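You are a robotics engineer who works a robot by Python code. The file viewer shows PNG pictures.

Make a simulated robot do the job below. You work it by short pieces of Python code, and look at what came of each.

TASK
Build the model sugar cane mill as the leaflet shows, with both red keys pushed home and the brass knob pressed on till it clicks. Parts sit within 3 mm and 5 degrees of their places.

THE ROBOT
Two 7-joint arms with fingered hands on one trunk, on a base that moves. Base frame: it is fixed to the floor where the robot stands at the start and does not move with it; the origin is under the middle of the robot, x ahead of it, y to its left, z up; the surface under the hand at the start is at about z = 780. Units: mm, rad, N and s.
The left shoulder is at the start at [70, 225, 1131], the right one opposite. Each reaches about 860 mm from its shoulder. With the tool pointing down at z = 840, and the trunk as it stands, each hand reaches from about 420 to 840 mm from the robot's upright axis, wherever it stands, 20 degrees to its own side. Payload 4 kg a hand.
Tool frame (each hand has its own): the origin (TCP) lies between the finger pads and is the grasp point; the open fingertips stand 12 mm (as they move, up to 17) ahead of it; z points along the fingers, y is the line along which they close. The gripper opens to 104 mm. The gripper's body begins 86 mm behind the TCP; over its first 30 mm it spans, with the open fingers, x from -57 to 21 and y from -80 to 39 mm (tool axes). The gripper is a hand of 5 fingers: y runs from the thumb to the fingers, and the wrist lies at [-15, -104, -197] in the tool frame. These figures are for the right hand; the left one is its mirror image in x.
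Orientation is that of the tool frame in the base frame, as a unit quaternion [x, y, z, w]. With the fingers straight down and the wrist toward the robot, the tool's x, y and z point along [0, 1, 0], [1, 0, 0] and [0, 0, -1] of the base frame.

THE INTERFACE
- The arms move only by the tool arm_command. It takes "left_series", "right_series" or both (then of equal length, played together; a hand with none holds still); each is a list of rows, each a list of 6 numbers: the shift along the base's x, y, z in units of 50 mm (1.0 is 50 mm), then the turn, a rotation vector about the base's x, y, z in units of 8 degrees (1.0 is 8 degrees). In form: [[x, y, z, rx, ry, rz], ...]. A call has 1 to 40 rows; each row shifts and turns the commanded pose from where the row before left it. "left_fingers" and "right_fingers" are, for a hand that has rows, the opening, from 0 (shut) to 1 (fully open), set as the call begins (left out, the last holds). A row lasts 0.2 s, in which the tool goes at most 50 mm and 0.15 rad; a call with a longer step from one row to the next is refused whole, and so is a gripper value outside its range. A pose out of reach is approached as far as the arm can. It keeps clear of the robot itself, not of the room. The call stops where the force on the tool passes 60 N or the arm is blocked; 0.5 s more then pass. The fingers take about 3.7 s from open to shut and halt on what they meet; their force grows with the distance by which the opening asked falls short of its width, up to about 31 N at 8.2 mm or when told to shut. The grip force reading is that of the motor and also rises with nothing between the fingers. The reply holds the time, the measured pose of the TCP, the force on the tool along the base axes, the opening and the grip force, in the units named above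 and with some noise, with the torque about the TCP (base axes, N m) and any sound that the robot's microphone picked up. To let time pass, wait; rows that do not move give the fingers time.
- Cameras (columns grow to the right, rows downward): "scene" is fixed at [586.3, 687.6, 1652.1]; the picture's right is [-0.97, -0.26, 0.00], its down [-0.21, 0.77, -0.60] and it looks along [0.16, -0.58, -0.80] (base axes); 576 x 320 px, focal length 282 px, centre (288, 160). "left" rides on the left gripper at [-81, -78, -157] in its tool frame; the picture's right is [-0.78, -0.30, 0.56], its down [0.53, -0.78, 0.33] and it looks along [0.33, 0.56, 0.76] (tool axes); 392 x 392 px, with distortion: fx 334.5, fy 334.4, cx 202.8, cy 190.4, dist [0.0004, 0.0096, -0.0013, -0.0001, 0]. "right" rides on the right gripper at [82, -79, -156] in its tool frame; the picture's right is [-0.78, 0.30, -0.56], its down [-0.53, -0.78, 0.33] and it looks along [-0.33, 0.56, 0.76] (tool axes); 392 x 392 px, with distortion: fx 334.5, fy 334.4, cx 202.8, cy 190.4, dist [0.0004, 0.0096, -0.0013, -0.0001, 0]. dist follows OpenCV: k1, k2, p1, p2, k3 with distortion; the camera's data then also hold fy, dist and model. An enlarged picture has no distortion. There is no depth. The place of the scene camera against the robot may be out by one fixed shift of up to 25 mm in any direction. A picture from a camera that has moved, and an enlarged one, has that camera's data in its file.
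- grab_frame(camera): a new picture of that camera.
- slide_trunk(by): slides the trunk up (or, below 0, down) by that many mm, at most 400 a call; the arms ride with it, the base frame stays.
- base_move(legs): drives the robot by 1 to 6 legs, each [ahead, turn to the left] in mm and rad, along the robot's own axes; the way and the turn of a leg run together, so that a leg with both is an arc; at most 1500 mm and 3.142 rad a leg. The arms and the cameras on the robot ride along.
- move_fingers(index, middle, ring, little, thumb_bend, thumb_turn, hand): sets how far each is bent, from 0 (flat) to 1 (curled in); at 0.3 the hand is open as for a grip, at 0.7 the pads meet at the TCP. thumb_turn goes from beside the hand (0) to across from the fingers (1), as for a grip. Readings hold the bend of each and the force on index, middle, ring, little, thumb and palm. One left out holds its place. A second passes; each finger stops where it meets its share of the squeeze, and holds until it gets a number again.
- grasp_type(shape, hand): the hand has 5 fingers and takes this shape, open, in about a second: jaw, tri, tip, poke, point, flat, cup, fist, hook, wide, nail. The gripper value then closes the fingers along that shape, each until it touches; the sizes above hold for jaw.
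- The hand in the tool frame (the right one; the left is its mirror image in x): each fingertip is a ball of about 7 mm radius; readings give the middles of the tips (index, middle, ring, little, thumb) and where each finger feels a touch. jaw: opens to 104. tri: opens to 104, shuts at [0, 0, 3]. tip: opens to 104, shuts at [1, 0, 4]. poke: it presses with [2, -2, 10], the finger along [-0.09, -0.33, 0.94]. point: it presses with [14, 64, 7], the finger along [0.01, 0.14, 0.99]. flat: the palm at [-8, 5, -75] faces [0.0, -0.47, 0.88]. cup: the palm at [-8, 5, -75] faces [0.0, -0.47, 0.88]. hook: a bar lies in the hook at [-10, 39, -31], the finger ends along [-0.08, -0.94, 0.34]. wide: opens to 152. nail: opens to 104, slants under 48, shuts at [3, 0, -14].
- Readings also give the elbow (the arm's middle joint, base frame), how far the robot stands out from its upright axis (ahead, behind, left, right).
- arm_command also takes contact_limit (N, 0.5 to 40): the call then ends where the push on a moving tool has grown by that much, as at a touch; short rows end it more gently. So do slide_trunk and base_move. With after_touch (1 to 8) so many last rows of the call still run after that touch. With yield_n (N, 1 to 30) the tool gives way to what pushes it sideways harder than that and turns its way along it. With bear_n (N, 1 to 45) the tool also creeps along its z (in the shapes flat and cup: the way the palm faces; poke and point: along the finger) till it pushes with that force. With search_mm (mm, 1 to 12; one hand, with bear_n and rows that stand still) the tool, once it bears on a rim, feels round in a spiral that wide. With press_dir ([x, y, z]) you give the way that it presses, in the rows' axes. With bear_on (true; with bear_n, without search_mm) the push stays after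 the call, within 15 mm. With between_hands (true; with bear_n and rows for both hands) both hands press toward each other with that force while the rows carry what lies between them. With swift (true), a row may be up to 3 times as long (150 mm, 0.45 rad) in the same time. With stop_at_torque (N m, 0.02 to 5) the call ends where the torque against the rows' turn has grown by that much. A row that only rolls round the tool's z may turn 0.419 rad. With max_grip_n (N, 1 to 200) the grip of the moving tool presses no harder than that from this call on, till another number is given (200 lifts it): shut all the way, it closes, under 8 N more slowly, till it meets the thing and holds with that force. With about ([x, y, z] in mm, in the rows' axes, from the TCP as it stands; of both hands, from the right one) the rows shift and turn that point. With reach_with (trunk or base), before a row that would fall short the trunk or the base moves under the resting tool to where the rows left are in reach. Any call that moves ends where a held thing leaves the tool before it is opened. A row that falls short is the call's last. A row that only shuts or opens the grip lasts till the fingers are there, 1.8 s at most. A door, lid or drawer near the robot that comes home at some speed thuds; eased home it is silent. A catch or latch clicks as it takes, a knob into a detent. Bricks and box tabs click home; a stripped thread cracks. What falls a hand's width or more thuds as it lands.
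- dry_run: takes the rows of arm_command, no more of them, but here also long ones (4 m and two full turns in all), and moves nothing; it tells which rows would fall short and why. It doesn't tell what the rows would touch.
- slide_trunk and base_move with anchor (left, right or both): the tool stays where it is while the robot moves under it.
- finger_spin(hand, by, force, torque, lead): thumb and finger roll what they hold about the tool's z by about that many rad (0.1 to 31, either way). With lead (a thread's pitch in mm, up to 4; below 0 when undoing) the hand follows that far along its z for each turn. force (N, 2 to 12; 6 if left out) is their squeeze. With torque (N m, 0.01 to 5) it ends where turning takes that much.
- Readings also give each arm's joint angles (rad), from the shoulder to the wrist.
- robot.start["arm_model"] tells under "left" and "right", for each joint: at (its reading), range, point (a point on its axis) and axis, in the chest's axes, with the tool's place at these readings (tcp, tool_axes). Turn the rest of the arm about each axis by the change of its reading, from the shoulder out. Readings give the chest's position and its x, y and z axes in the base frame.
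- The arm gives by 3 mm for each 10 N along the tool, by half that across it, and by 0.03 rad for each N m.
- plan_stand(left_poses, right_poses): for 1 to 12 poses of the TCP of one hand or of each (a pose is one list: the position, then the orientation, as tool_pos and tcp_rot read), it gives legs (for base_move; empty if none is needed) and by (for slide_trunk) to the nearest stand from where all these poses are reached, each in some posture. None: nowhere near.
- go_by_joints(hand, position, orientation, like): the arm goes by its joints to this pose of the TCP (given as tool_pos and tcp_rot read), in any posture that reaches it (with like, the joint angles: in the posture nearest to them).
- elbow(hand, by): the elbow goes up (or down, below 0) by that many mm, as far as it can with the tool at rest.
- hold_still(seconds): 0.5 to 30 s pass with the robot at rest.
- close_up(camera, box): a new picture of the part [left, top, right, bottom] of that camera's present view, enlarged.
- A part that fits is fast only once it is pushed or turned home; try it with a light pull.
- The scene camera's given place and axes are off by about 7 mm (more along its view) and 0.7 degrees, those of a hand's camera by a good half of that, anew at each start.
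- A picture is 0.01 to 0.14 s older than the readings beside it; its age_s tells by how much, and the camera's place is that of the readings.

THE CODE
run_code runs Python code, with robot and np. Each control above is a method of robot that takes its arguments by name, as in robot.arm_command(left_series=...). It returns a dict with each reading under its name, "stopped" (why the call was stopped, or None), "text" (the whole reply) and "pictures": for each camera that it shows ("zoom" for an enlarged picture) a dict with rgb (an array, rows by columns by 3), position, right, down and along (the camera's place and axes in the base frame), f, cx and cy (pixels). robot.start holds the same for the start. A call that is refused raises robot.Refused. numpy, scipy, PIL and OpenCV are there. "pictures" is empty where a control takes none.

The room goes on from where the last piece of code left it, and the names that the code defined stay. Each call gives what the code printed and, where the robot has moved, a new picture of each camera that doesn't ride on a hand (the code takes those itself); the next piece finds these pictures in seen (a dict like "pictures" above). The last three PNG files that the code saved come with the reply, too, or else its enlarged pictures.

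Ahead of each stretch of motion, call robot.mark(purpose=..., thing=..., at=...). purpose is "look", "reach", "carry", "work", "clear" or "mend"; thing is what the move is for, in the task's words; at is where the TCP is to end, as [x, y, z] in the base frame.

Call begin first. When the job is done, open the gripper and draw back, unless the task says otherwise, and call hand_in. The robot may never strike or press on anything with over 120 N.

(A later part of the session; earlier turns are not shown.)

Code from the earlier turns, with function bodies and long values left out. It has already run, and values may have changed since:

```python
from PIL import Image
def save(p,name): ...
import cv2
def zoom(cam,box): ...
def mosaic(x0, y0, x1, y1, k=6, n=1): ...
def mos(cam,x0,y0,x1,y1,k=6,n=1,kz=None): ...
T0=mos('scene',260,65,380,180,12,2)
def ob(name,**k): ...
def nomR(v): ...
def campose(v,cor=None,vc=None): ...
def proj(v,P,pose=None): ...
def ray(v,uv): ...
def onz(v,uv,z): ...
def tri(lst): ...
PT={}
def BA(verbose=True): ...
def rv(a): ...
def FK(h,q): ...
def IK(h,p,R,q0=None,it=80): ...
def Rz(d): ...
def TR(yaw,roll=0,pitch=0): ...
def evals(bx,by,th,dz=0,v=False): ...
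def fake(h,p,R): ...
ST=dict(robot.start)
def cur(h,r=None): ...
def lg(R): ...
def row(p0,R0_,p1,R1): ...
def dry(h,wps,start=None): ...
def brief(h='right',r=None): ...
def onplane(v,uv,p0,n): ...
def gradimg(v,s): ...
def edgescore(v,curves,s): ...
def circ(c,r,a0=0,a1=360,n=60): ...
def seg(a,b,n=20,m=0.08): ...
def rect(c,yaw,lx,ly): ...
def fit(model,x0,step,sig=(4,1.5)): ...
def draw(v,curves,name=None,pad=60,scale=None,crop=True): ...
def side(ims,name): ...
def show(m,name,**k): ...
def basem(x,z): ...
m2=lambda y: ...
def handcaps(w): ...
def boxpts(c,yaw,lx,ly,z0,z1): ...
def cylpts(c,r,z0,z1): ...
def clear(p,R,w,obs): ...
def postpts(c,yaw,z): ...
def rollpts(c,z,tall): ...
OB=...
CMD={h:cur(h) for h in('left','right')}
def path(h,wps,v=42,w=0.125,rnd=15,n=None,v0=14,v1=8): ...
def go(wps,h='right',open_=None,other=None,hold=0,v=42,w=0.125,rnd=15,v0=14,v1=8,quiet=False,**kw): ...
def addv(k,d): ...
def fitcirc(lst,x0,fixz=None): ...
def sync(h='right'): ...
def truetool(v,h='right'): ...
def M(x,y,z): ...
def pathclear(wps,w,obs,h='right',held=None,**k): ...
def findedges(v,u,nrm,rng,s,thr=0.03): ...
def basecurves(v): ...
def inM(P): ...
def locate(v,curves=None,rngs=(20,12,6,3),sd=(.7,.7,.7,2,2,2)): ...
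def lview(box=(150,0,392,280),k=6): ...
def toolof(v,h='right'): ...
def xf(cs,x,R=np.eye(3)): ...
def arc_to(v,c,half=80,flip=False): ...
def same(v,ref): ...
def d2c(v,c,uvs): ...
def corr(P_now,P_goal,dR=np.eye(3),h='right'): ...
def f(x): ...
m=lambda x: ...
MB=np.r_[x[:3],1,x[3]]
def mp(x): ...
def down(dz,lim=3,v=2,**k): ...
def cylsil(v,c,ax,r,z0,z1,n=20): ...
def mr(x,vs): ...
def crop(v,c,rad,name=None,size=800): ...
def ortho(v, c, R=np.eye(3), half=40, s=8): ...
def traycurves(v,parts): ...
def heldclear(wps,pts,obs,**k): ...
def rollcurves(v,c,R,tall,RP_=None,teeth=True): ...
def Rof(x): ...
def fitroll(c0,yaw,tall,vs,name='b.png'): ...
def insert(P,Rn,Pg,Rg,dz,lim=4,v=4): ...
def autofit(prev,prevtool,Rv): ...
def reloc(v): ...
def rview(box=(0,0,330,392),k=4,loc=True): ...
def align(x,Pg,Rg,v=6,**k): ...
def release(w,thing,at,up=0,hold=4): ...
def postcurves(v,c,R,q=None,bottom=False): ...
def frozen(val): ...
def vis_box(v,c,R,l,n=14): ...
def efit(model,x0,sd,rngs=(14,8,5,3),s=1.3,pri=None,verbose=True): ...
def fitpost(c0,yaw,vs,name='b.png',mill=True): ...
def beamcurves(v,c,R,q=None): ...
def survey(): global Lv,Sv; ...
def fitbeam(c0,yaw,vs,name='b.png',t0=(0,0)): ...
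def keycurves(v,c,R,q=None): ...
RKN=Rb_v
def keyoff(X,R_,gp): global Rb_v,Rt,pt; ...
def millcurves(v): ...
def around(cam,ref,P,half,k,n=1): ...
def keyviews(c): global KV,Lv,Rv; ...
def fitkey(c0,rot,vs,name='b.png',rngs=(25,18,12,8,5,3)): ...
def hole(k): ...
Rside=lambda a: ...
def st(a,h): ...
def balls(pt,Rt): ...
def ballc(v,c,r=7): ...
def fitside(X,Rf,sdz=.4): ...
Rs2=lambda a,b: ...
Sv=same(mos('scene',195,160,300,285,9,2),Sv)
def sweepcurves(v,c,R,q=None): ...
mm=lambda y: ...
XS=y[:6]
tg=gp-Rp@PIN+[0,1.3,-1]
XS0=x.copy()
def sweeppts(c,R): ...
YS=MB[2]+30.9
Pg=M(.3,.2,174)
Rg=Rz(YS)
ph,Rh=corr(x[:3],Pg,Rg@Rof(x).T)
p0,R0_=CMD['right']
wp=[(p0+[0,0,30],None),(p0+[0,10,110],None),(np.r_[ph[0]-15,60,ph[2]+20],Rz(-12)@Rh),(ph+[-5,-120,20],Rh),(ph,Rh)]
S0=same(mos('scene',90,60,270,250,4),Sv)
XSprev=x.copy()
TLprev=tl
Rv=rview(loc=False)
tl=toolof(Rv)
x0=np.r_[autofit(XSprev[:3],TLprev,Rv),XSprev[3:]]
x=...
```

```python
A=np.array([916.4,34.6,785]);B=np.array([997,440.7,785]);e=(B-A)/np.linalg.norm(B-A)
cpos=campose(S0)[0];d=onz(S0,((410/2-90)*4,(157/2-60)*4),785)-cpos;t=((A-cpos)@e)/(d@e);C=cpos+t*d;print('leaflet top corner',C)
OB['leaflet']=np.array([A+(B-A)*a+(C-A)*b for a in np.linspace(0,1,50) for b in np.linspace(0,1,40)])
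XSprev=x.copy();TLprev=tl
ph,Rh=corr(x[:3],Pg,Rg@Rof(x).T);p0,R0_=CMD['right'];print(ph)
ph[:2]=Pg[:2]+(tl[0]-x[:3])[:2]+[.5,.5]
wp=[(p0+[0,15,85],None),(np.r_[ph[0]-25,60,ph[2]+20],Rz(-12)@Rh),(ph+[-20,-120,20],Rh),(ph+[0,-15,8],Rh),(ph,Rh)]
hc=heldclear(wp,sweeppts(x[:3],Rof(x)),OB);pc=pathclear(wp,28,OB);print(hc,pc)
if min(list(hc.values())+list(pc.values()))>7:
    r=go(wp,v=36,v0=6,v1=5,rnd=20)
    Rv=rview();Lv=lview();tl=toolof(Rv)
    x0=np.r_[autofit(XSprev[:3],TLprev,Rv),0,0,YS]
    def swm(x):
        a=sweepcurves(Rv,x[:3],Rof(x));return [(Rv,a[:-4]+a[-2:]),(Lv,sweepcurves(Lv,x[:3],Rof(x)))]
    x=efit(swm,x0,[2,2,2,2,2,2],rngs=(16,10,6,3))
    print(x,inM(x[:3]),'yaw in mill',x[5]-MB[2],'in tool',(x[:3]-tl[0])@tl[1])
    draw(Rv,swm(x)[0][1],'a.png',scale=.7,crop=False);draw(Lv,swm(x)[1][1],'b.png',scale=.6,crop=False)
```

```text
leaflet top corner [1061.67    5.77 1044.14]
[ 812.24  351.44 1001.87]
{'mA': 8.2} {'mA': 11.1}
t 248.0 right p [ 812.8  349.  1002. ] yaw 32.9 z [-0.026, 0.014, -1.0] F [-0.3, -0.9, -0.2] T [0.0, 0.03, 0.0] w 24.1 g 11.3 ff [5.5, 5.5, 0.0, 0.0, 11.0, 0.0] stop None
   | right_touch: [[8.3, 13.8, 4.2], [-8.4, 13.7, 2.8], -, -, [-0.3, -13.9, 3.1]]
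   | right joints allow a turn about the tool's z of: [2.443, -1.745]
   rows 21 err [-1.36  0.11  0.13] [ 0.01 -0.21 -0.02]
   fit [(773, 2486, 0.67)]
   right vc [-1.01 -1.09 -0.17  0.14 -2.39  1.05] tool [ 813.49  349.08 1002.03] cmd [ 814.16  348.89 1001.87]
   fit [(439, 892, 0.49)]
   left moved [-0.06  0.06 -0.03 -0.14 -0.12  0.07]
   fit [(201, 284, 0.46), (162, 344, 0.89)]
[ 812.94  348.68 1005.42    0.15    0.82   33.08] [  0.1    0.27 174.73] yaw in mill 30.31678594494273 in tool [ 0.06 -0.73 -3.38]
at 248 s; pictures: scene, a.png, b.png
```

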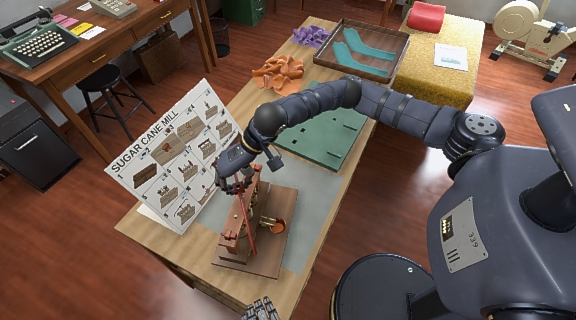

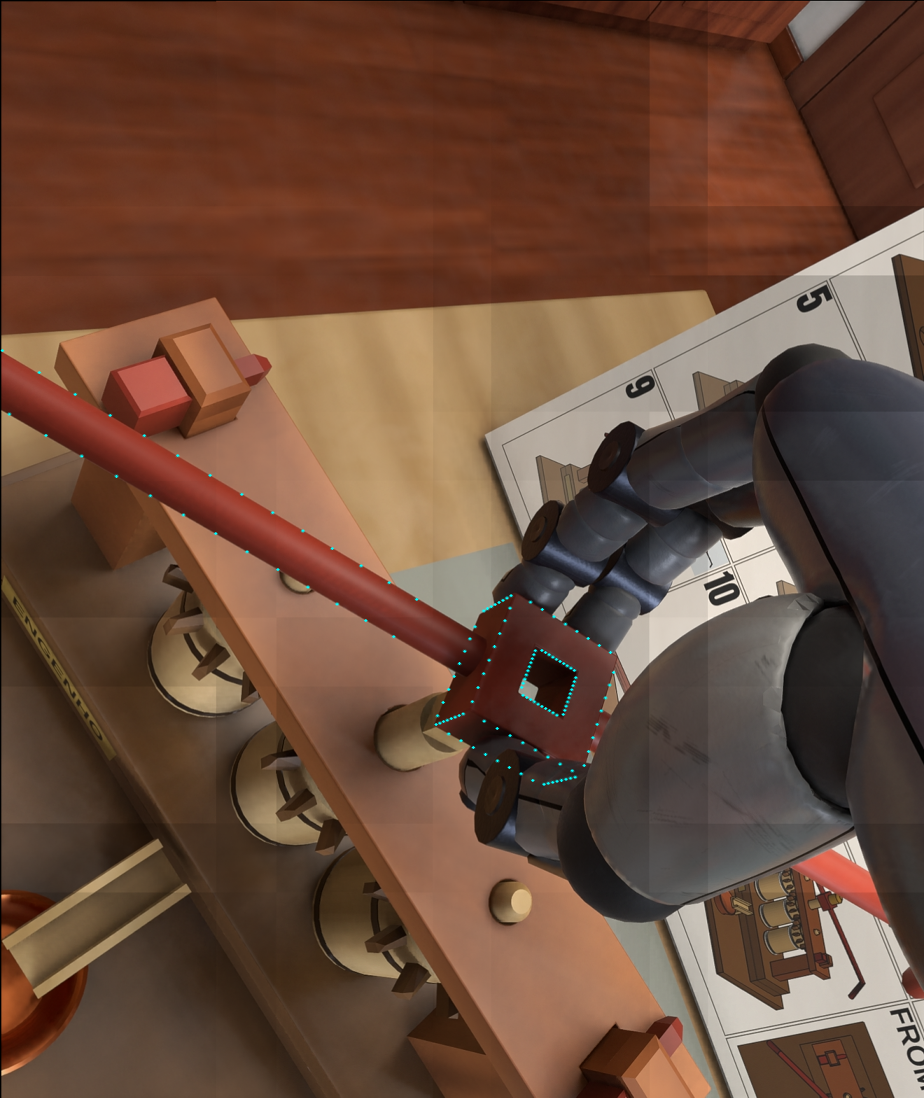

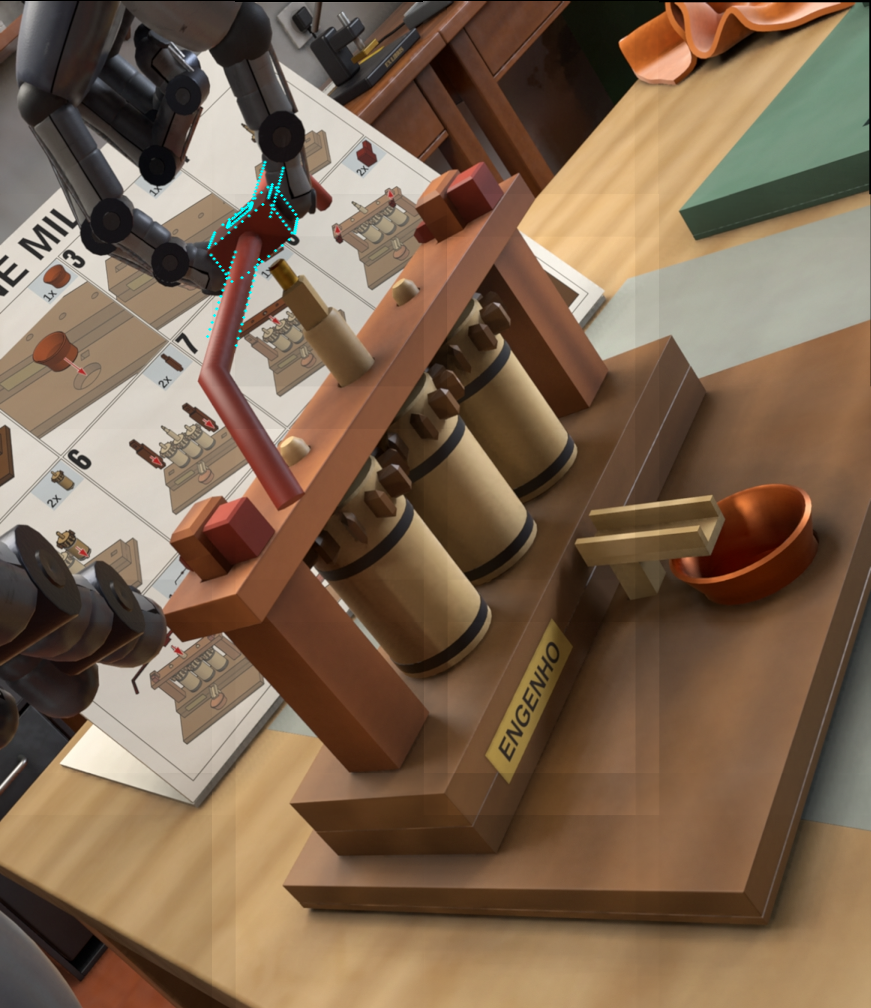

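```python
XSh=x.copy()
Lz=around('left',Lv,M(0,0,148),28,18,2)
def shaftc(v,y):
    c=np.array(y[:3]);R=Rz(y[3])
    return vis_box(v,c-[0,0,8],R,[10,10,16],16)+cylsil(v,c,np.array([0,0,1.]),y[4],1,8,12)+cylsil(v,c,np.array([0,0,1.]),8,-38,-17,20)
y=efit(lambda y:[(Lz,shaftc(Lz,y))],np.r_[M(.3,.2,143),YS,3.5],[1,1,.3,5,1],rngs=(16,10,6,4))
print(inM(y[:3]),y[3]-MB[2],y[4])
side([Lz['rgb'],draw(Lz,shaftc(Lz,y)+sweepcurves(Lz,x[:3],Rof(x))[:-4],scale=1,crop=False)],'a.png')
```

```text
fit [(124, 208, 0.88)]
[ -0.24   0.69 142.44] 30.82292471431836 3.39160441891611
at 248 s; pictures: none, as the robot has not moved
```

```python
im=np.hstack([Lz['rgb'],draw(Lz,shaftc(Lz,y)+sweepcurves(Lz,x[:3],Rof(x))[:-4],scale=1,crop=False)])
Image.fromarray(cv2.resize(im,None,fx=.7,fy=.7,interpolation=cv2.INTER_AREA)).save('c.png')
xl=efit(lambda x:[(Lz,sweepcurves(Lz,x[:3],Rof(x))[:-8]),swm(x)[0]],x,[1,1,1,1,1,1],rngs=(10,6,3));print(inM(xl[:3]),xl[3:],inM(campose(Lz)[0]))
```

```text
fit [(40, 144, 1.3), (203, 284, 0.52)]
[ -0.03   0.34 174.93] [-0.47  1.22 32.89] [-318.68  352.14  240.24]
at 248 s; pictures: c.png
```

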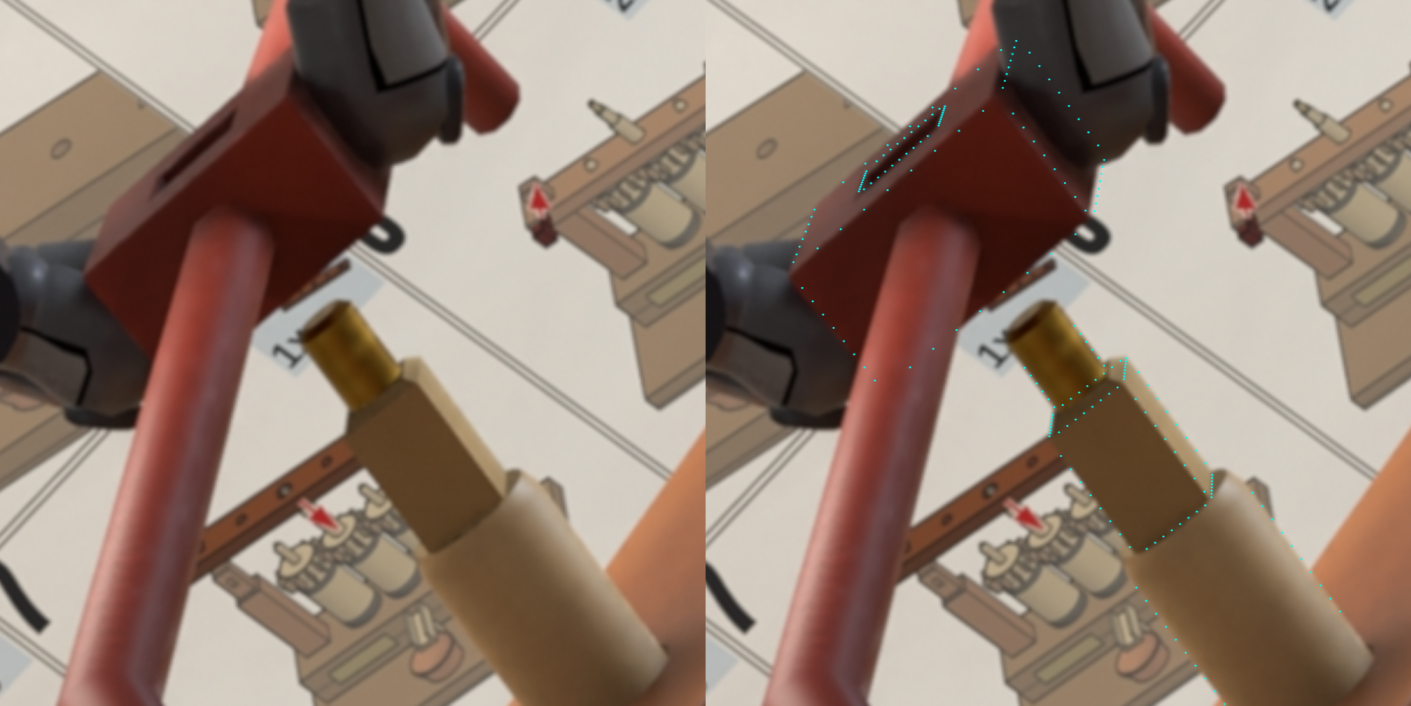

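```python
x=XSh
r=insert(x[:3],Rof(x),M(0.1,0.35,172),Rz(YS),31,lim=3,v=4)
Rv=rview();Lv=lview();tl2=toolof(Rv)
x0=np.r_[autofit(XSh[:3],tl,Rv),0,0,YS]
x=efit(swm,x0,[2,2,2,2,2,2],rngs=(16,10,6,3))
print(x,inM(x[:3]),'yaw in mill',x[5]-MB[2],'in tool',(x[:3]-tl2[0])@tl2[1])
Lz=around('left',Lv,M(0,0,135),28,14,1)
Image.fromarray(Lz['rgb']).save('b.png');draw(Rv,swm(x)[0][1],'a.png',scale=.7,crop=False)
```

```text
t 250.1 right p [812.6 348.3 968.4] yaw 33.3 z [-0.011, 0.008, -1.0] F [0.6, -0.5, 0.8] T [0.03, -0.02, 0.01] w 23.6 g 12.3 ff [5.6, 5.3, 0.0, 0.1, 10.7, 0.1] stop None
   | right_touch: [[7.9, 12.7, 3.6], [-8.9, 14.1, 3.4], -, -, [-1.4, -13.4, 2.8]]
   | right joints allow a turn about the tool's z of: [2.443, -1.92]
   rows 9 err [-1.6  -0.68  0.24] [-0.18 -0.25 -0.19]
   sunk 30.8 of 31
   fit [(717, 2486, 0.58)]
   right vc [ 1.03 -0.53 -0.55 -0.19 -1.85 -0.23] tool [813.47 348.79 969.18] cmd [814.2  348.98 968.16]
   fit [(451, 892, 0.5)]
   left moved [-0.    0.02 -0.01 -0.02  0.04 -0.12]
   fit [(190, 284, 0.64), (207, 344, 0.78)]
[813.07 347.85 972.73  -0.73   1.34  35.44] [  0.19  -0.57 142.04] yaw in mill 32.68177040579262 in tool [-0.51 -0.87 -3.56]
at 250 s; pictures: scene, b.png, a.png
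```

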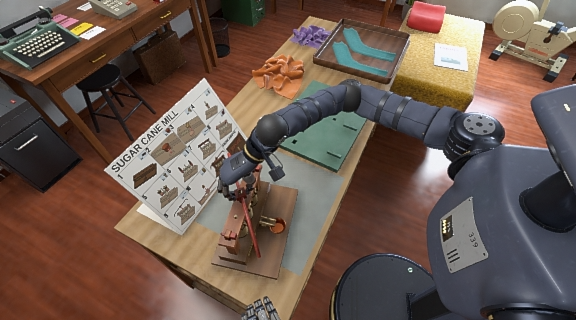

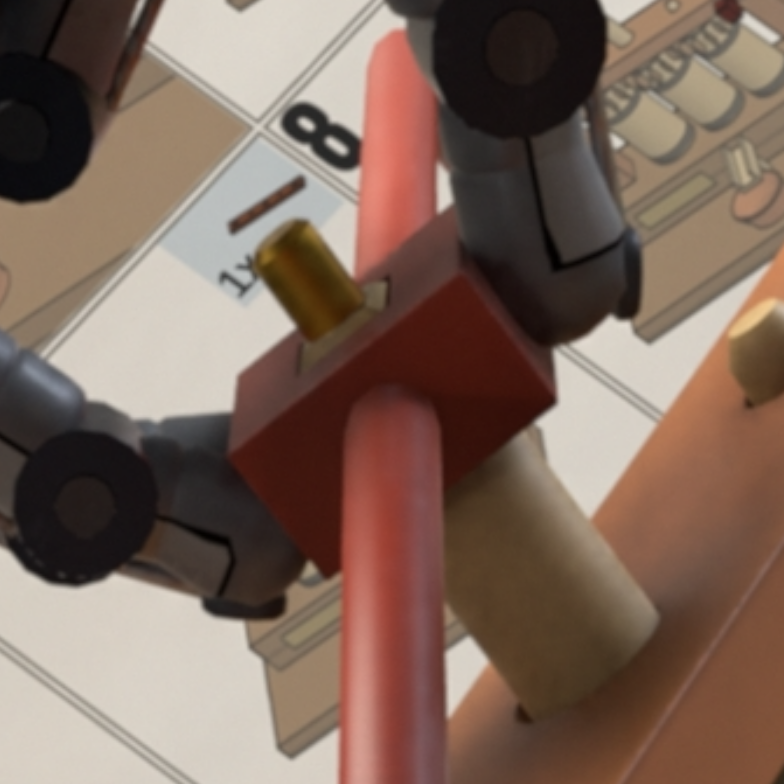

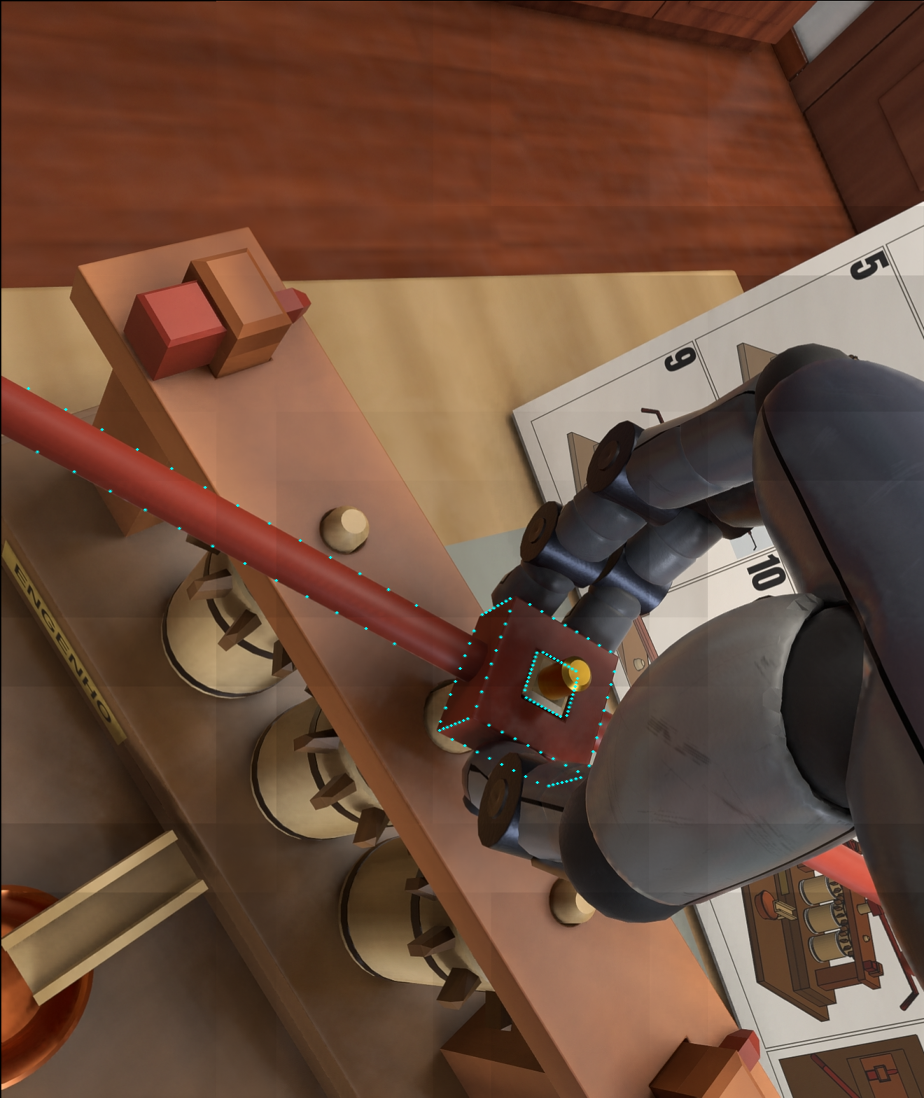

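```python
print(PT['knob'])
Sk=around('scene',Sv,np.array([575,-290,810.]),12,30,3)
ims=[Sk['rgb']]
for nm in['RKN','K','T0']:
    try:
        v=globals()[nm];u=proj(v,np.array([575,-290,810.]));print(nm,u,campose(v)[0],v['f'])
        h=int(30*v['f']/np.linalg.norm(campose(v)[0]-[575,-290,810]))
        ims.append(cv2.resize(v['rgb'][int(u[1])-h:int(u[1])+h,int(u[0])-h:int(u[0])+h],(720,720),interpolation=cv2.INTER_CUBIC))
    except Exception as e:print(nm,e)
Image.fromarray(cv2.resize(np.hstack(ims),None,fx=.55,fy=.55,interpolation=cv2.INTER_AREA)).save('d.png')
for yw in(-45,-30,-15):
    print(yw,dry('right',[(CMD['right'][0]+[0,0,50],CMD['right'][1]),(np.array([575,-290,880.]),TR(yw)),(np.array([575,-290,816.]),TR(yw))]))
```

```text
[ 576.02 -289.52  822.36]
RKN [ 502.56 1298.24] [ 539.64 -207.64 1031.29] 1338.0
K [117.01 606.05] [ 422.14 -184.62 1236.53] 4014.0
K OpenCV(4.12.0) /io/opencv/modules/imgproc/src/resize.cpp:4208: error: (-215:Assertion failed) !ssize.empty() in function 'resize'

T0 [1083.74  435.87] [ 588.04  686.19 1631.78] 3378.0
-45 ('every row is in reach\nright fingertips at the last pose, as now bent (base frame): [[595.0, -296.0, 813.0], [583.0, -310.0, 814.0], [554.0, -304.0, 882.0], [546.0, -313.0, 887.0], [561.0, -277.0, 814.0]]', 7)
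-30 ('every row is in reach\nright fingertips at the last pose, as now bent (base frame): [[596.0, -291.0, 813.0], [588.0, -307.0, 814.0], [559.0, -310.0, 882.0], [553.0, -320.0, 887.0], [558.0, -281.0, 814.0]]', 7)
-15 ('every row is in reach\nright fingertips at the last pose, as now bent (base frame): [[595.0, -286.0, 813.0], [592.0, -304.0, 814.0], [564.0, -313.0, 882.0], [561.0, -325.0, 887.0], [556.0, -286.0, 814.0]]', 7)
at 250 s; pictures: scene, d.png
```

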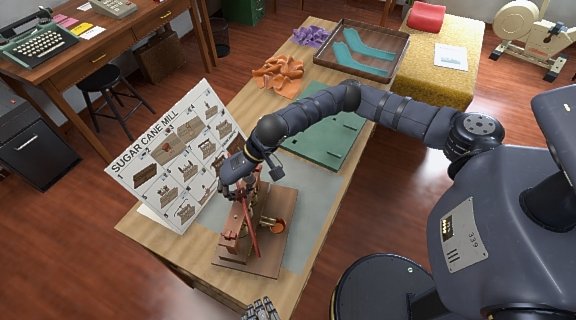

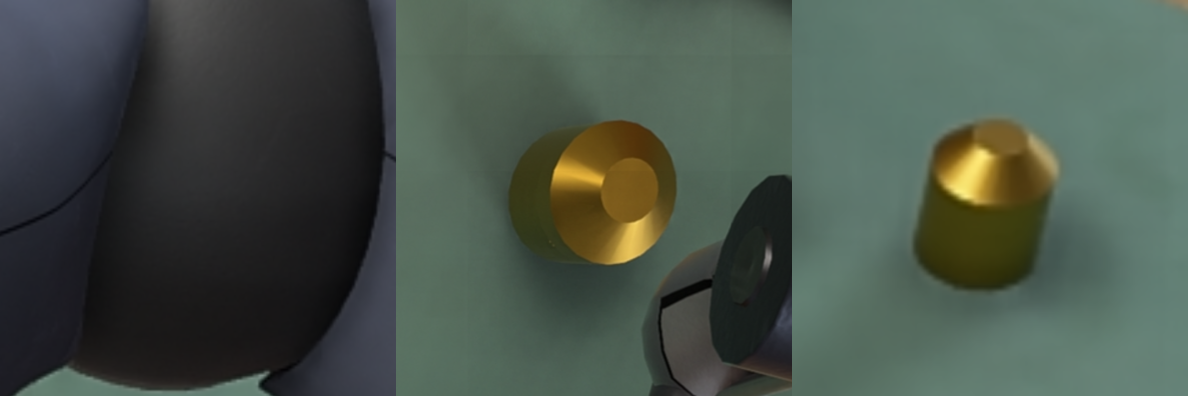

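```python
def knobcurves(v,c,R,q):
    # c bottom centre; q r,h1,h2,r2
    ax=R[:,2];e=frozen(R.T@(campose(v)[0]-c));a=np.degrees(np.arctan2(e[1],e[0]))
    T=lambda P:c+P@R.T
    return [T(circ([0,0,0],q[0],a-80,a+80,30)),T(circ([0,0,q[1]],q[0],a-110,a+110,40)),T(circ([0,0,q[2]],q[3],0,360,30))]+cylsil(v,c,ax,q[0],0,q[1],14)
km=lambda y:[(RKN,knobcurves(RKN,np.r_[y[:2],800.4],np.eye(3),y[2:6])),(T0,knobcurves(T0,np.r_[y[6:8],800.4],np.eye(3),y[2:6]))]
def cen(v,off):
    u=proj(v,np.array([575,-290,810.]));h=int(30*v['f']/np.linalg.norm(campose(v)[0]-[575,-290,810]))
    return onz(v,np.floor(u)-h+np.array(off)/396*2*h,822.4)
c1=cen(RKN,(630-396,190));c2=cen(T0,(1000-792,137));print(c1,c2)
y=efit(km,np.r_[c1[:2],10,17,22,4.5,c2[:2]],[2,2,1,3,3,1,2,2],rngs=(8,5,3,2));print(y)
show(km(y),'e.png',pad=15)
```

```text
[ 575.69 -289.52  822.4 ] [ 575.93 -288.99  822.4 ]
   fit [(115, 128, 0.28), (99, 128, 0.43)]
[ 575.81 -289.94    8.96   15.73   20.9     4.01  575.74 -290.23]
at 250 s; pictures: e.png
```

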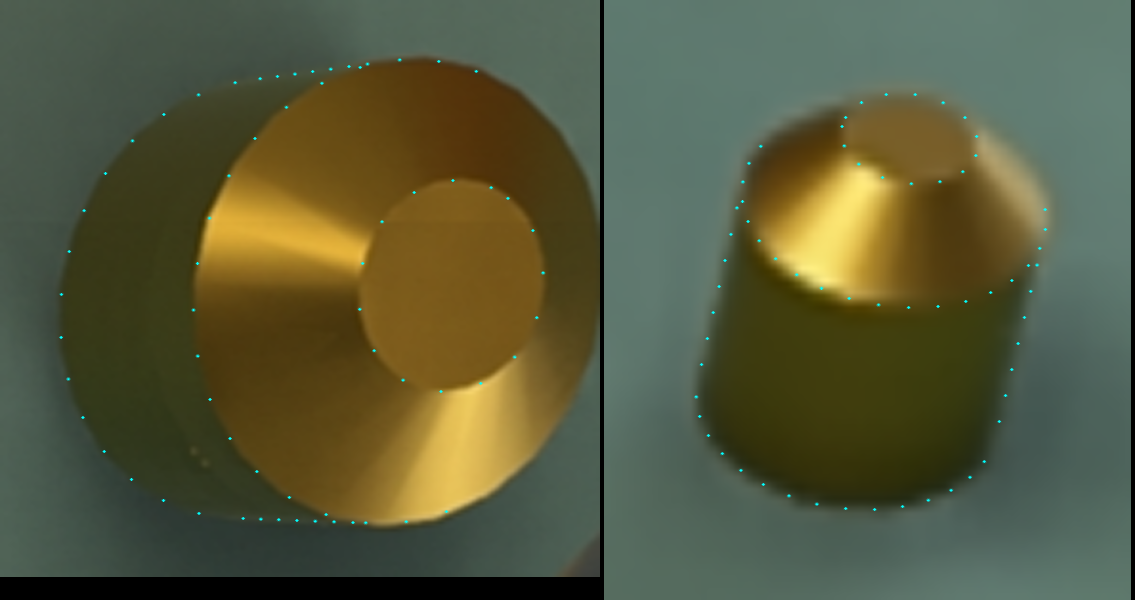

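```python
KQ=np.array([9,15.9,21,4.]);KN=np.array([575.8,-290.0,800.4])
p1,R1_=corr(x[:3],x[:3]+[0,.3,0],Rz(-2.3))
r=go([(p1,R1_)],w=.02,v=4,v0=3,v1=2,quiet=True)
r=release(42,'red sweep arm',p1+[0,0,45]);brief()
OB['sweep']=sweeppts(M(0,0,142),Rz(MB[2]+30))+[0,0,4.5]
Rk=TR(-25);hk=KN+[0,0,15+32]+Rk@[0,.5,0]
wp=[(p1+[0,0,48],None),(p1+[-45,-130,45],TR(20)),(hk+[25,70,45],Rk),(hk,Rk)]
print(pathclear(wp,42,OB))
Lv=lview();xs=efit(lambda x:[(Lv,sweepcurves(Lv,x[:3],Rof(x)))],np.r_[M(0,0,142),0,0,YS],[.5,.5,.5,2,2,3],rngs=(16,10,6,3));print(inM(xs[:3]),xs[3:5],xs[5]-MB[2])
Rv=rview();xs=efit(swm,xs,[1,1,1,2,2,3],rngs=(16,10,6,3));print(inM(xs[:3]),xs[3:5],xs[5]-MB[2])
if abs(xs[5]-MB[2]-30)<2.5 and max(ST['right_finger forces'])<.5:
    robot.mark(purpose='reach',thing='brass knob',at=[float(a) for a in KN+[0,0,15]])
    r=go(wp,v0=8,v1=6,rnd=12)
    Rv=rview(loc=False);Lv=lview()
    draw(Rv,knobcurves(Rv,KN,np.eye(3),KQ),'a.png',scale=.7,crop=False);draw(Lv,sweepcurves(Lv,xs[:3],Rof(xs)),'b.png',scale=.6,crop=False)
```

```text
t 252.5 right p [814.1 348.2 967.4] yaw 31.2 z [-0.012, 0.011, -1.0] F [0.3, -0.7, 0.1] T [-0.01, -0.02, -0.01] w 42.1 g 0.1 ff [0.1, 0.1, 0.0, 0.0, 0.0, 0.0] stop None
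   | right_mean force: [0.14, 0.03, 0.65]
   | right joints allow a turn about the tool's z of: [2.443, -1.92]
{'mA': 9.7, 'sweep': 7.5, 'knob': 16.9}
   fit [(441, 892, 0.47)]
   left moved [-0.02 -0.04  0.01  0.07  0.05  0.04]
   fit [(239, 344, 0.57)]
[  0.02  -0.05 141.87] [-0.1   0.99] 30.611183585422587
   fit [(738, 2486, 0.63)]
   right vc [ 0.36 -1.04 -0.05  0.81 -1.55  1.16] tool [813.62 348.98 968.01] cmd [814.25 349.23 968.16]
   fit [(213, 284, 0.6), (240, 344, 0.63)]
[  0.35  -0.38 141.74] [-0.42  1.61] 30.686608666947762
t 257.4 right p [ 575.  -292.6  849.4] yaw -24.8 z [-0.001, -0.006, -1.0] F [0.8, -0.3, -0.6] T [0.0, 0.01, 0.01] w 42.4 g 0.0 ff [0.0, 0.0, 0.1, 0.1, 0.0, 0.0] stop None
   | right joints allow a turn about the tool's z of: [0.0, 0.0]
   rows 22 err [-1.25 -2.39  2.  ] [-0.32  0.07  0.19]
   fit [(439, 892, 0.53)]
   left moved [ 0.04 -0.07  0.01  0.22  0.07  0.17]
at 257 s; pictures: scene, a.png, b.png
```

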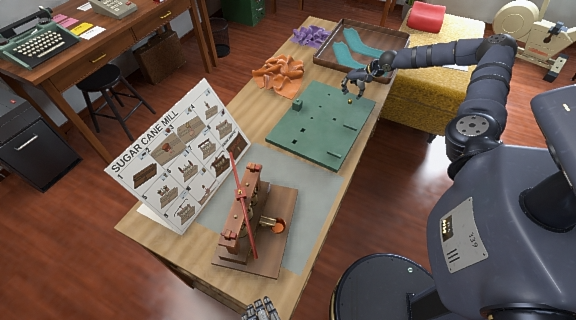

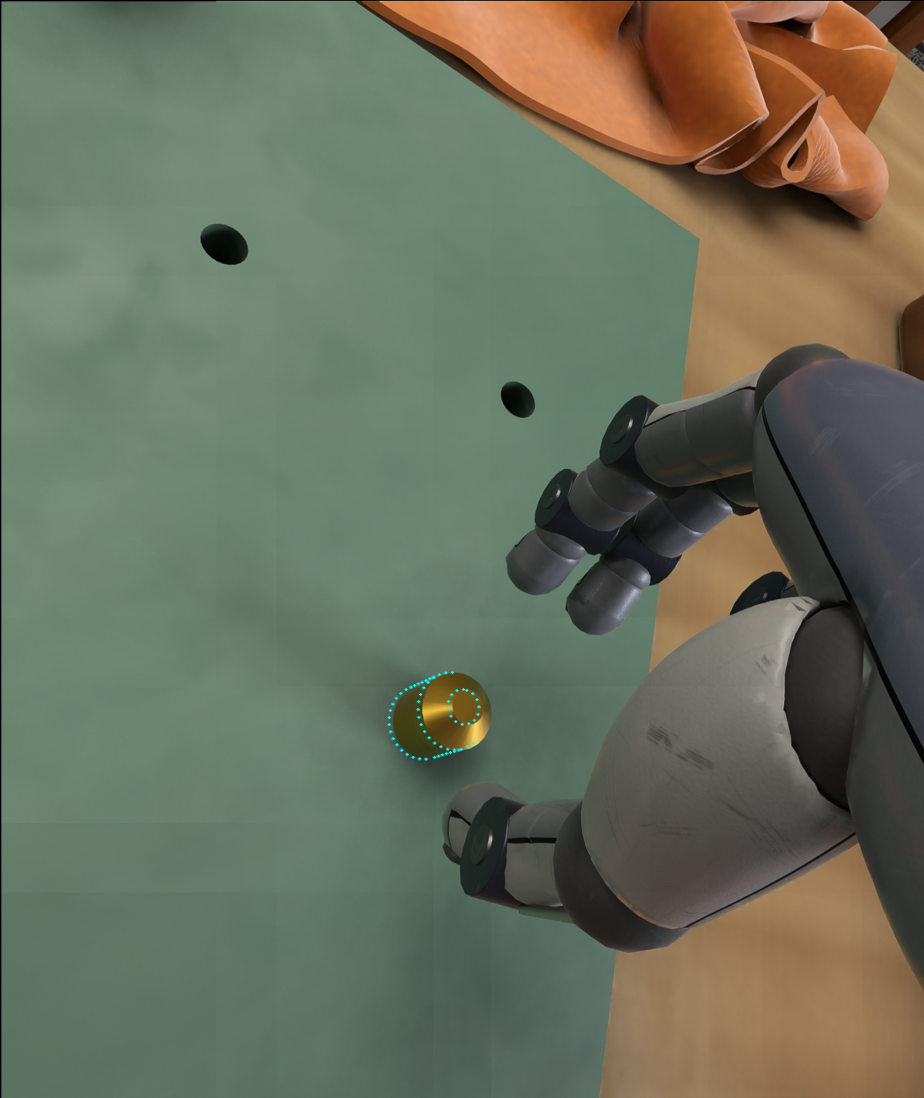

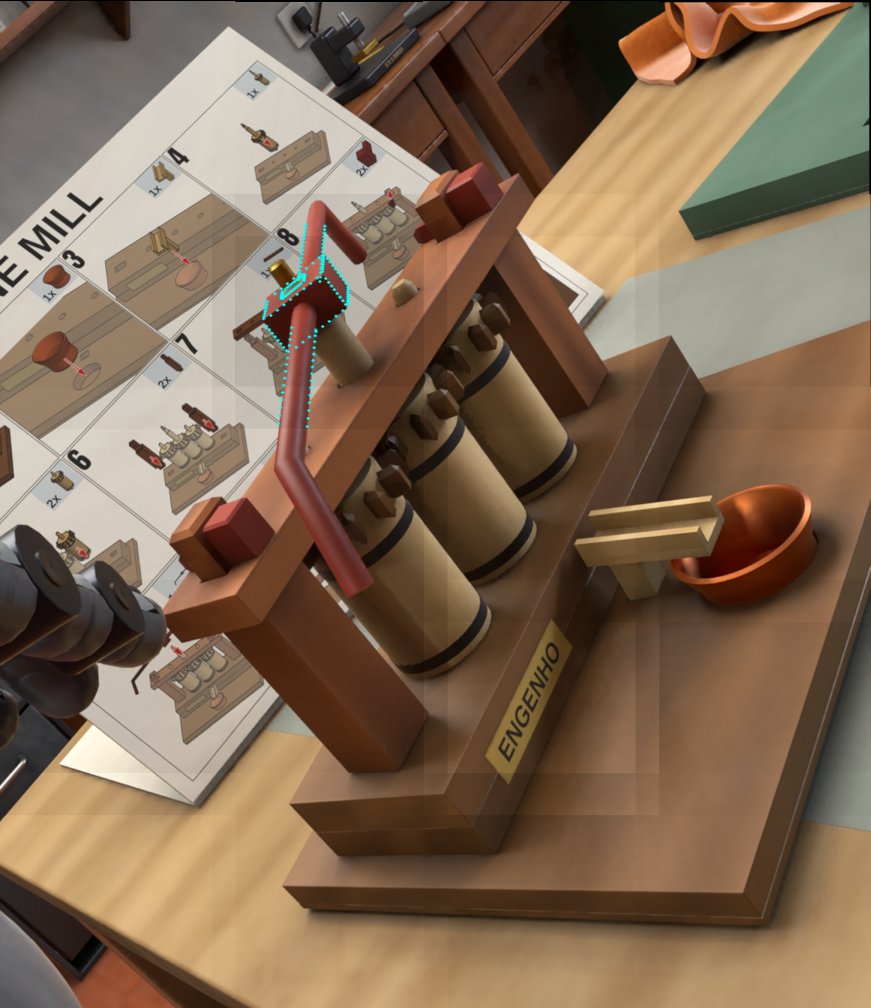

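```python
y=efit(lambda y:[(Rv,knobcurves(Rv,np.r_[y[:2],800.4],np.eye(3),KQ))],KN[:2],[3,3],rngs=(12,8,5,3));KN1=np.r_[y,800.4]
tl=toolof(Rv);print(KN1,tl[0],(KN1-tl[0])@tl[1])
print([ (k,v) for k,v in ST.items() if 'right' in k and 'joint' in k], ST.get('right_elbow'))
am=robot.start['arm_model']['right'];print([j['range'] for j in am['joints']] if 'joints' in am else am)
gk=KN1+[0,0,15.3]+Rk@[0,.5,0];tgk=CMD['right'][0]+(gk-tl[0]);print(tgk,CMD['right'][0])
print(dry('right',[(tgk,Rk)],start=CMD['right']))
```

```text
fit [(113, 128, 0.31)]
[ 575.76 -291.08  800.4 ] [ 576.05 -293.16  849.11] [ 2.04 -1.1  48.7 ]
[('right_joint angles', [1.141, 2.014, -1.63, 1.667, 1.501, -0.48, 0.33]), ("right joints allow a turn about the tool's z of", [0.0, 0.0])] [211.6, -166.4, 1179.6]
{'at': [1.09991, 0.78871, -0.42481, 2.07188, 0.99955, -2.0094, 0.71803], 'range': [[-1.15192, 2.96706], [-0.40143, 2.56563], [-2.56563, 2.56563], [0.03491, 2.51327], [-2.86234, 2.86234], [-2.00713, 2.00713], [-3.00197, 3.00197]], 'point': [[69.8, -155.0, 0.1], [69.8, -225.0, 0.1], [132.0, -295.2, -31.6], [290.5, -453.3, -91.8], [336.7, -403.9, -16.5], [397.7, -278.3, 141.5], [430.8, -278.3, 97.5]], 'axis': [[0.0, -1.0, 0.0], [-0.4535, 0.0, -0.8913], [0.6281, -0.7095, -0.3196], [-0.3892, -0.6421, 0.6605], [0.2892, 0.5956, 0.7494], [0.5253, -0.7532, 0.3959], [0.6017, -0.0002, -0.7987]], 'slides': [False, False, False, False, False, False, False], 'tcp': [502.1, -263.4, -55.8], 'tool_axes': [[0.0002, 1.0, 0.0], [1.0, -0.0002, -0.0001], [-0.0001, 0.0, -1.0]]}
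[ 576.43 -288.34  813.99] [ 576.25 -290.21  847.4 ]
('every row is in reach\nright fingertips at the last pose, as now bent (base frame): [[604.0, -292.0, 811.0], [597.0, -309.0, 812.0], [558.0, -308.0, 871.0], [553.0, -318.0, 877.0], [548.0, -277.0, 812.0]]', 1)
at 257 s; pictures: scene
```

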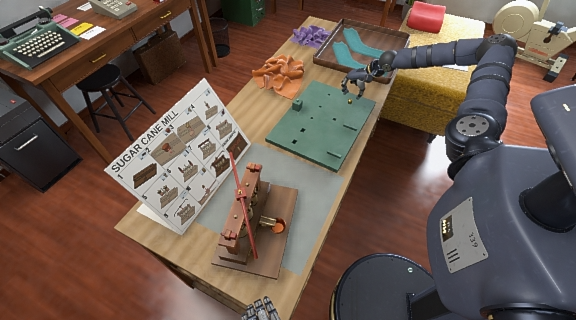

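```python
r=go([(tgk+[0,0,18],None),(tgk+[0,0,1.2],None)],open_=28,v=5,v0=4,v1=2,rnd=3,contact_limit=2.5)
Rv=rview(loc=False)
y=efit(lambda y:[(Rv,knobcurves(Rv,np.r_[y[:2],800.4],np.eye(3),KQ))],KN[:2],[3,3],rngs=(12,8,5,3));KN1=np.r_[y,800.4]
tl=toolof(Rv);print(KN1,tl[0],(KN1-tl[0])@tl[1],ST['right_fingertips'])
y3=efit(lambda y:[(Rv,knobcurves(Rv,y,np.eye(3),KQ))],KN1,[3,3,3],rngs=(5,3));print((y3-tl[0])@tl[1])
draw(Rv,knobcurves(Rv,KN1,np.eye(3),KQ),'a.png',pad=200)
Sk=around('scene',Sv,np.array([575,-290,815.]),12,30,3);Image.fromarray(Sk['rgb']).save('b.png')
```

```text
t 259.2 right p [ 575.2 -289.8  815.8] yaw -24.9 z [-0.001, -0.006, -1.0] F [-0.4, 0.3, 0.9] T [-0.02, 0.02, -0.02] w 28.0 g 0.0 ff [0.0, 0.0, 0.0, 0.0, 0.0, 0.0] stop None
   | right joints allow a turn about the tool's z of: [0.0, 0.0]
   rows 7 err [-1.23 -1.46  0.61] [-0.32  0.07  0.09]
   fit [(113, 128, 0.21)]
[ 575.33 -288.74  800.4 ] [ 574.58 -288.83  814.93] [ 0.41  0.65 14.53] [[8.3, 21.0, 4.2], [-8.5, 21.8, 4.3], [-24.8, -7.7, -55.6], [-35.6, -7.4, -62.7], [0.4, -21.1, 3.1]]
   fit [(113, 128, 0.21)]
[ 0.33  0.74 14.72]
at 259 s; pictures: scene, a.png, b.png
```

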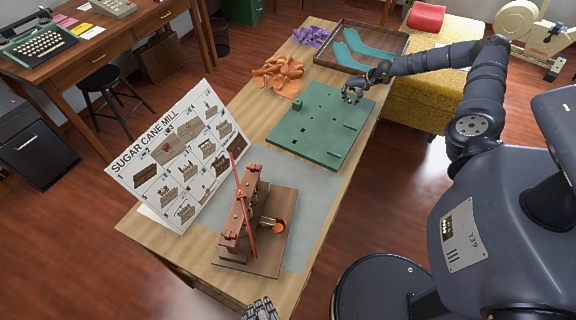

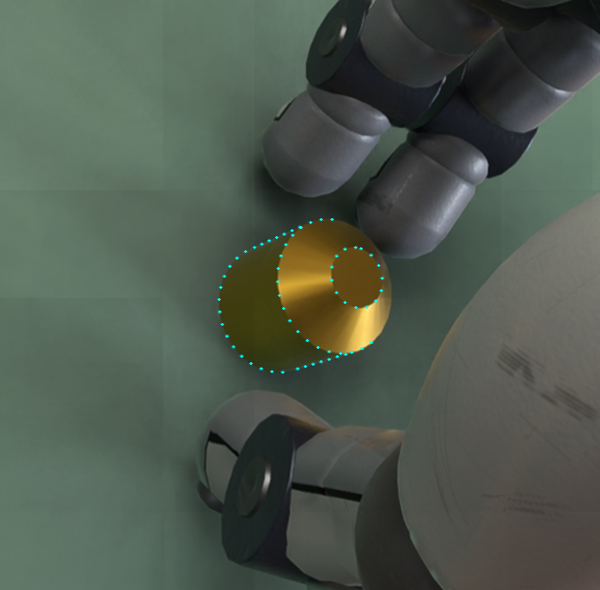

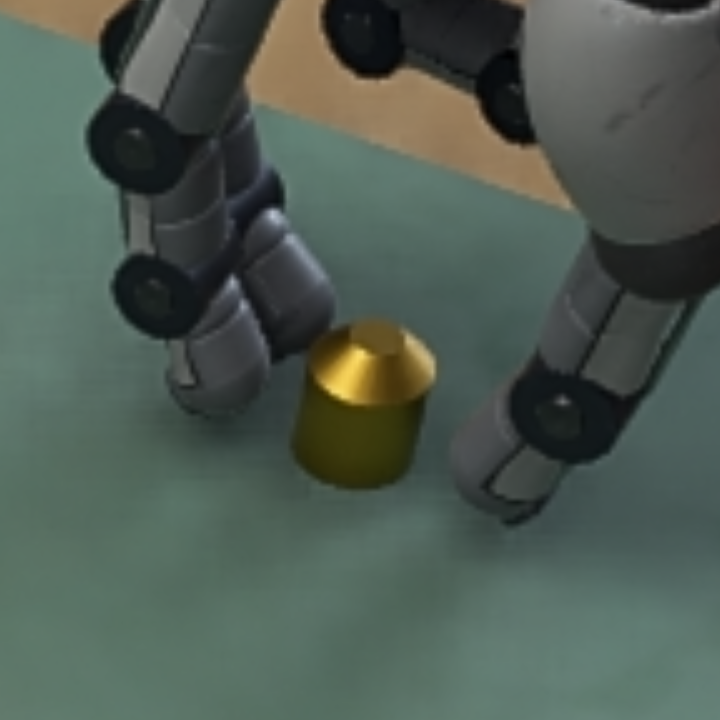

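```python
r=go([(CMD['right'][0],None)],open_=0,max_grip_n=7.5,hold=4)
def kview(x0,loc=False,sd=[2,2,1,3,3]):
    global Rv,tl
    Rv=rview(loc=loc);tl=toolof(Rv)
    y=efit(lambda y:[(Rv,knobcurves(Rv,y[:3],Rof(np.r_[y,0]),KQ))],np.r_[tl[0]+tl[1]@x0,0,0],sd,rngs=(14,8,5,3))
    kt=(y[:3]-tl[0])@tl[1];print('knob',y,'in tool',kt,'axis in tool',Rof(np.r_[y,0])[:,2]@tl[1])
    draw(Rv,knobcurves(Rv,y[:3],Rof(np.r_[y,0]),KQ),'a.png',pad=130);return np.r_[y,0],kt
xk,kt=kview(np.array([0,.7,14.6]));print(ST['right_fingertips'])
```

```text
t 261.7 right p [ 574.8 -289.3  815.9] yaw -24.8 z [-0.001, -0.006, -1.0] F [-0.4, 0.6, 0.9] T [0.01, 0.0, 0.01] w 9.4 g 7.0 ff [2.4, 2.9, 0.1, 0.0, 5.7, 0.0] stop None
   | right_mean force: [-0.12, 0.01, 0.2]
   | right_touch: [[7.2, 8.4, 3.8], [-5.9, 6.3, 3.7], -, -, [0.7, -7.7, 2.6]]
   | right joints allow a turn about the tool's z of: [0.0, 0.0]
   rows 1 err [-1.63 -0.96  0.71] [-0.32  0.07  0.19]
   fit [(94, 128, 0.22)]
knob [ 574.54 -287.67  800.54    0.09    0.05] in tool [ 0.85 -0.5  14.99] axis in tool [-0.  0. -1.]
[[9.0, 12.2, 3.5], [-9.4, 10.3, 3.5], [-25.3, -4.8, -65.3], [-37.2, -6.1, -71.2], [0.7, -14.4, 3.5]]
at 262 s; pictures: scene, a.png
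```

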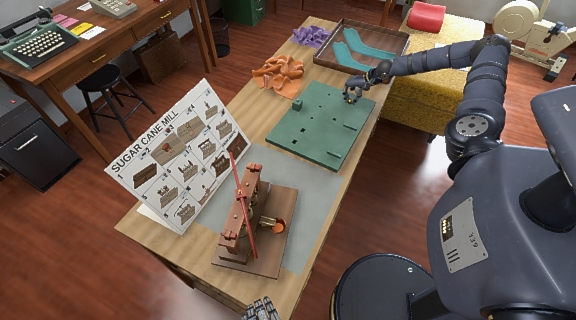

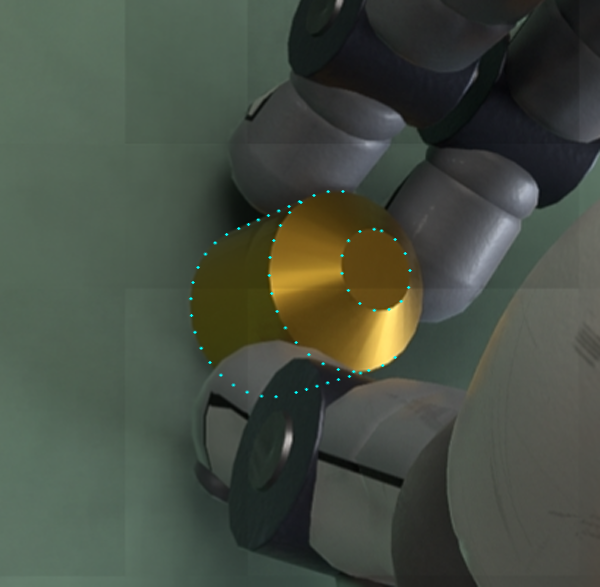

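```python
Rm=TR(28);Pk=M(0.1,0.1,160);pk=Pk-Rm@kt+[.6,0,0];p0=CMD['right'][0]
OB.pop('knob',None)
wp=[(p0+[0,0,50],None),(p0+[40,110,130],TR(-15)),(pk+[-35,-130,25],TR(20)),(pk+[-2,-10,12],Rm),(pk,Rm)]
print(heldclear(wp,cylpts(xk[:2],9,800.4,821),OB),pathclear(wp,12,OB))
robot.mark(purpose='carry',thing='brass knob',at=[float(a) for a in pk-[0,0,18]])
r=go(wp,v=38,v0=4,v1=5,rnd=14)
xk,kt=kview(kt,True);Lv=lview();Lz=around('left',Lv,M(0,0,160),24,18,2)
def km2(y):return [(v,knobcurves(v,y[:3],Rof(np.r_[y[:5],0]),KQ)) for v in(Rv,Lz)]
y=efit(km2,xk[:5],[2,2,2,3,3],rngs=(14,8,5,3));xk=np.r_[y,0];print(inM(xk[:3]),xk[3:5])
yp=efit(lambda y:[(Lz,cylsil(Lz,np.r_[y[:2],M(0,0,142.4)[2]],np.array([0,0,1.]),y[2],2,8,16))],np.r_[M(0,0,0)[:2],3.4],[1,1,1],rngs=(12,8,4));print('pin',inM(np.r_[yp[:2],900]),yp[2])
draw(Lz,km2(y)[1][1],'b.png',scale=1,crop=False);draw(Rv,km2(y)[0][1],'a.png',pad=150)
```

```text
{'mA': 9.9, 'sweep': 21.7} {'mA': 11.1, 'sweep': 24.7}
t 267.0 right p [ 813.6  348.1 1005.6] yaw 27.8 z [0.003, -0.002, -1.0] F [-0.1, 0.3, -0.5] T [0.0, 0.03, 0.01] w 9.9 g 7.2 ff [3.0, 4.7, 0.0, 0.0, 6.7, 0.0] stop None
   | right_touch: [[6.3, 7.7, 3.0], [-6.4, 5.7, 3.8], -, -, [0.7, -8.4, 2.7]]
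   | right joints allow a turn about the tool's z of: [2.269, -1.92]
   rows 24 err [-0.79  0.11 -0.08] [-0.12 -0.2  -0.16]
   fit [(753, 2486, 0.65)]
   right vc [ 0.21 -1.72 -2.11 -0.07 -2.99 -0.35] tool [ 812.9   349.07 1006.56] cmd [ 814.39  347.99 1005.68]
   fit [(82, 128, 0.2)]
knob [811.96 349.9  991.47   1.06   1.43] in tool [ 1.18 -0.46 15.09] axis in tool [-0.03  0.02 -1.  ]
   fit [(441, 892, 0.51)]
   left moved [-0.08  0.08 -0.   -0.35 -0.22 -0.08]
   fit [(79, 128, 0.26), (56, 128, 0.56)]
[ -1.03   1.57 160.81] [1.14 2.11]
   fit [(30, 32, 0.06)]
pin [ 0.18  0.16 69.31] 3.3968094693817306
at 267 s; pictures: scene, b.png, a.png
```

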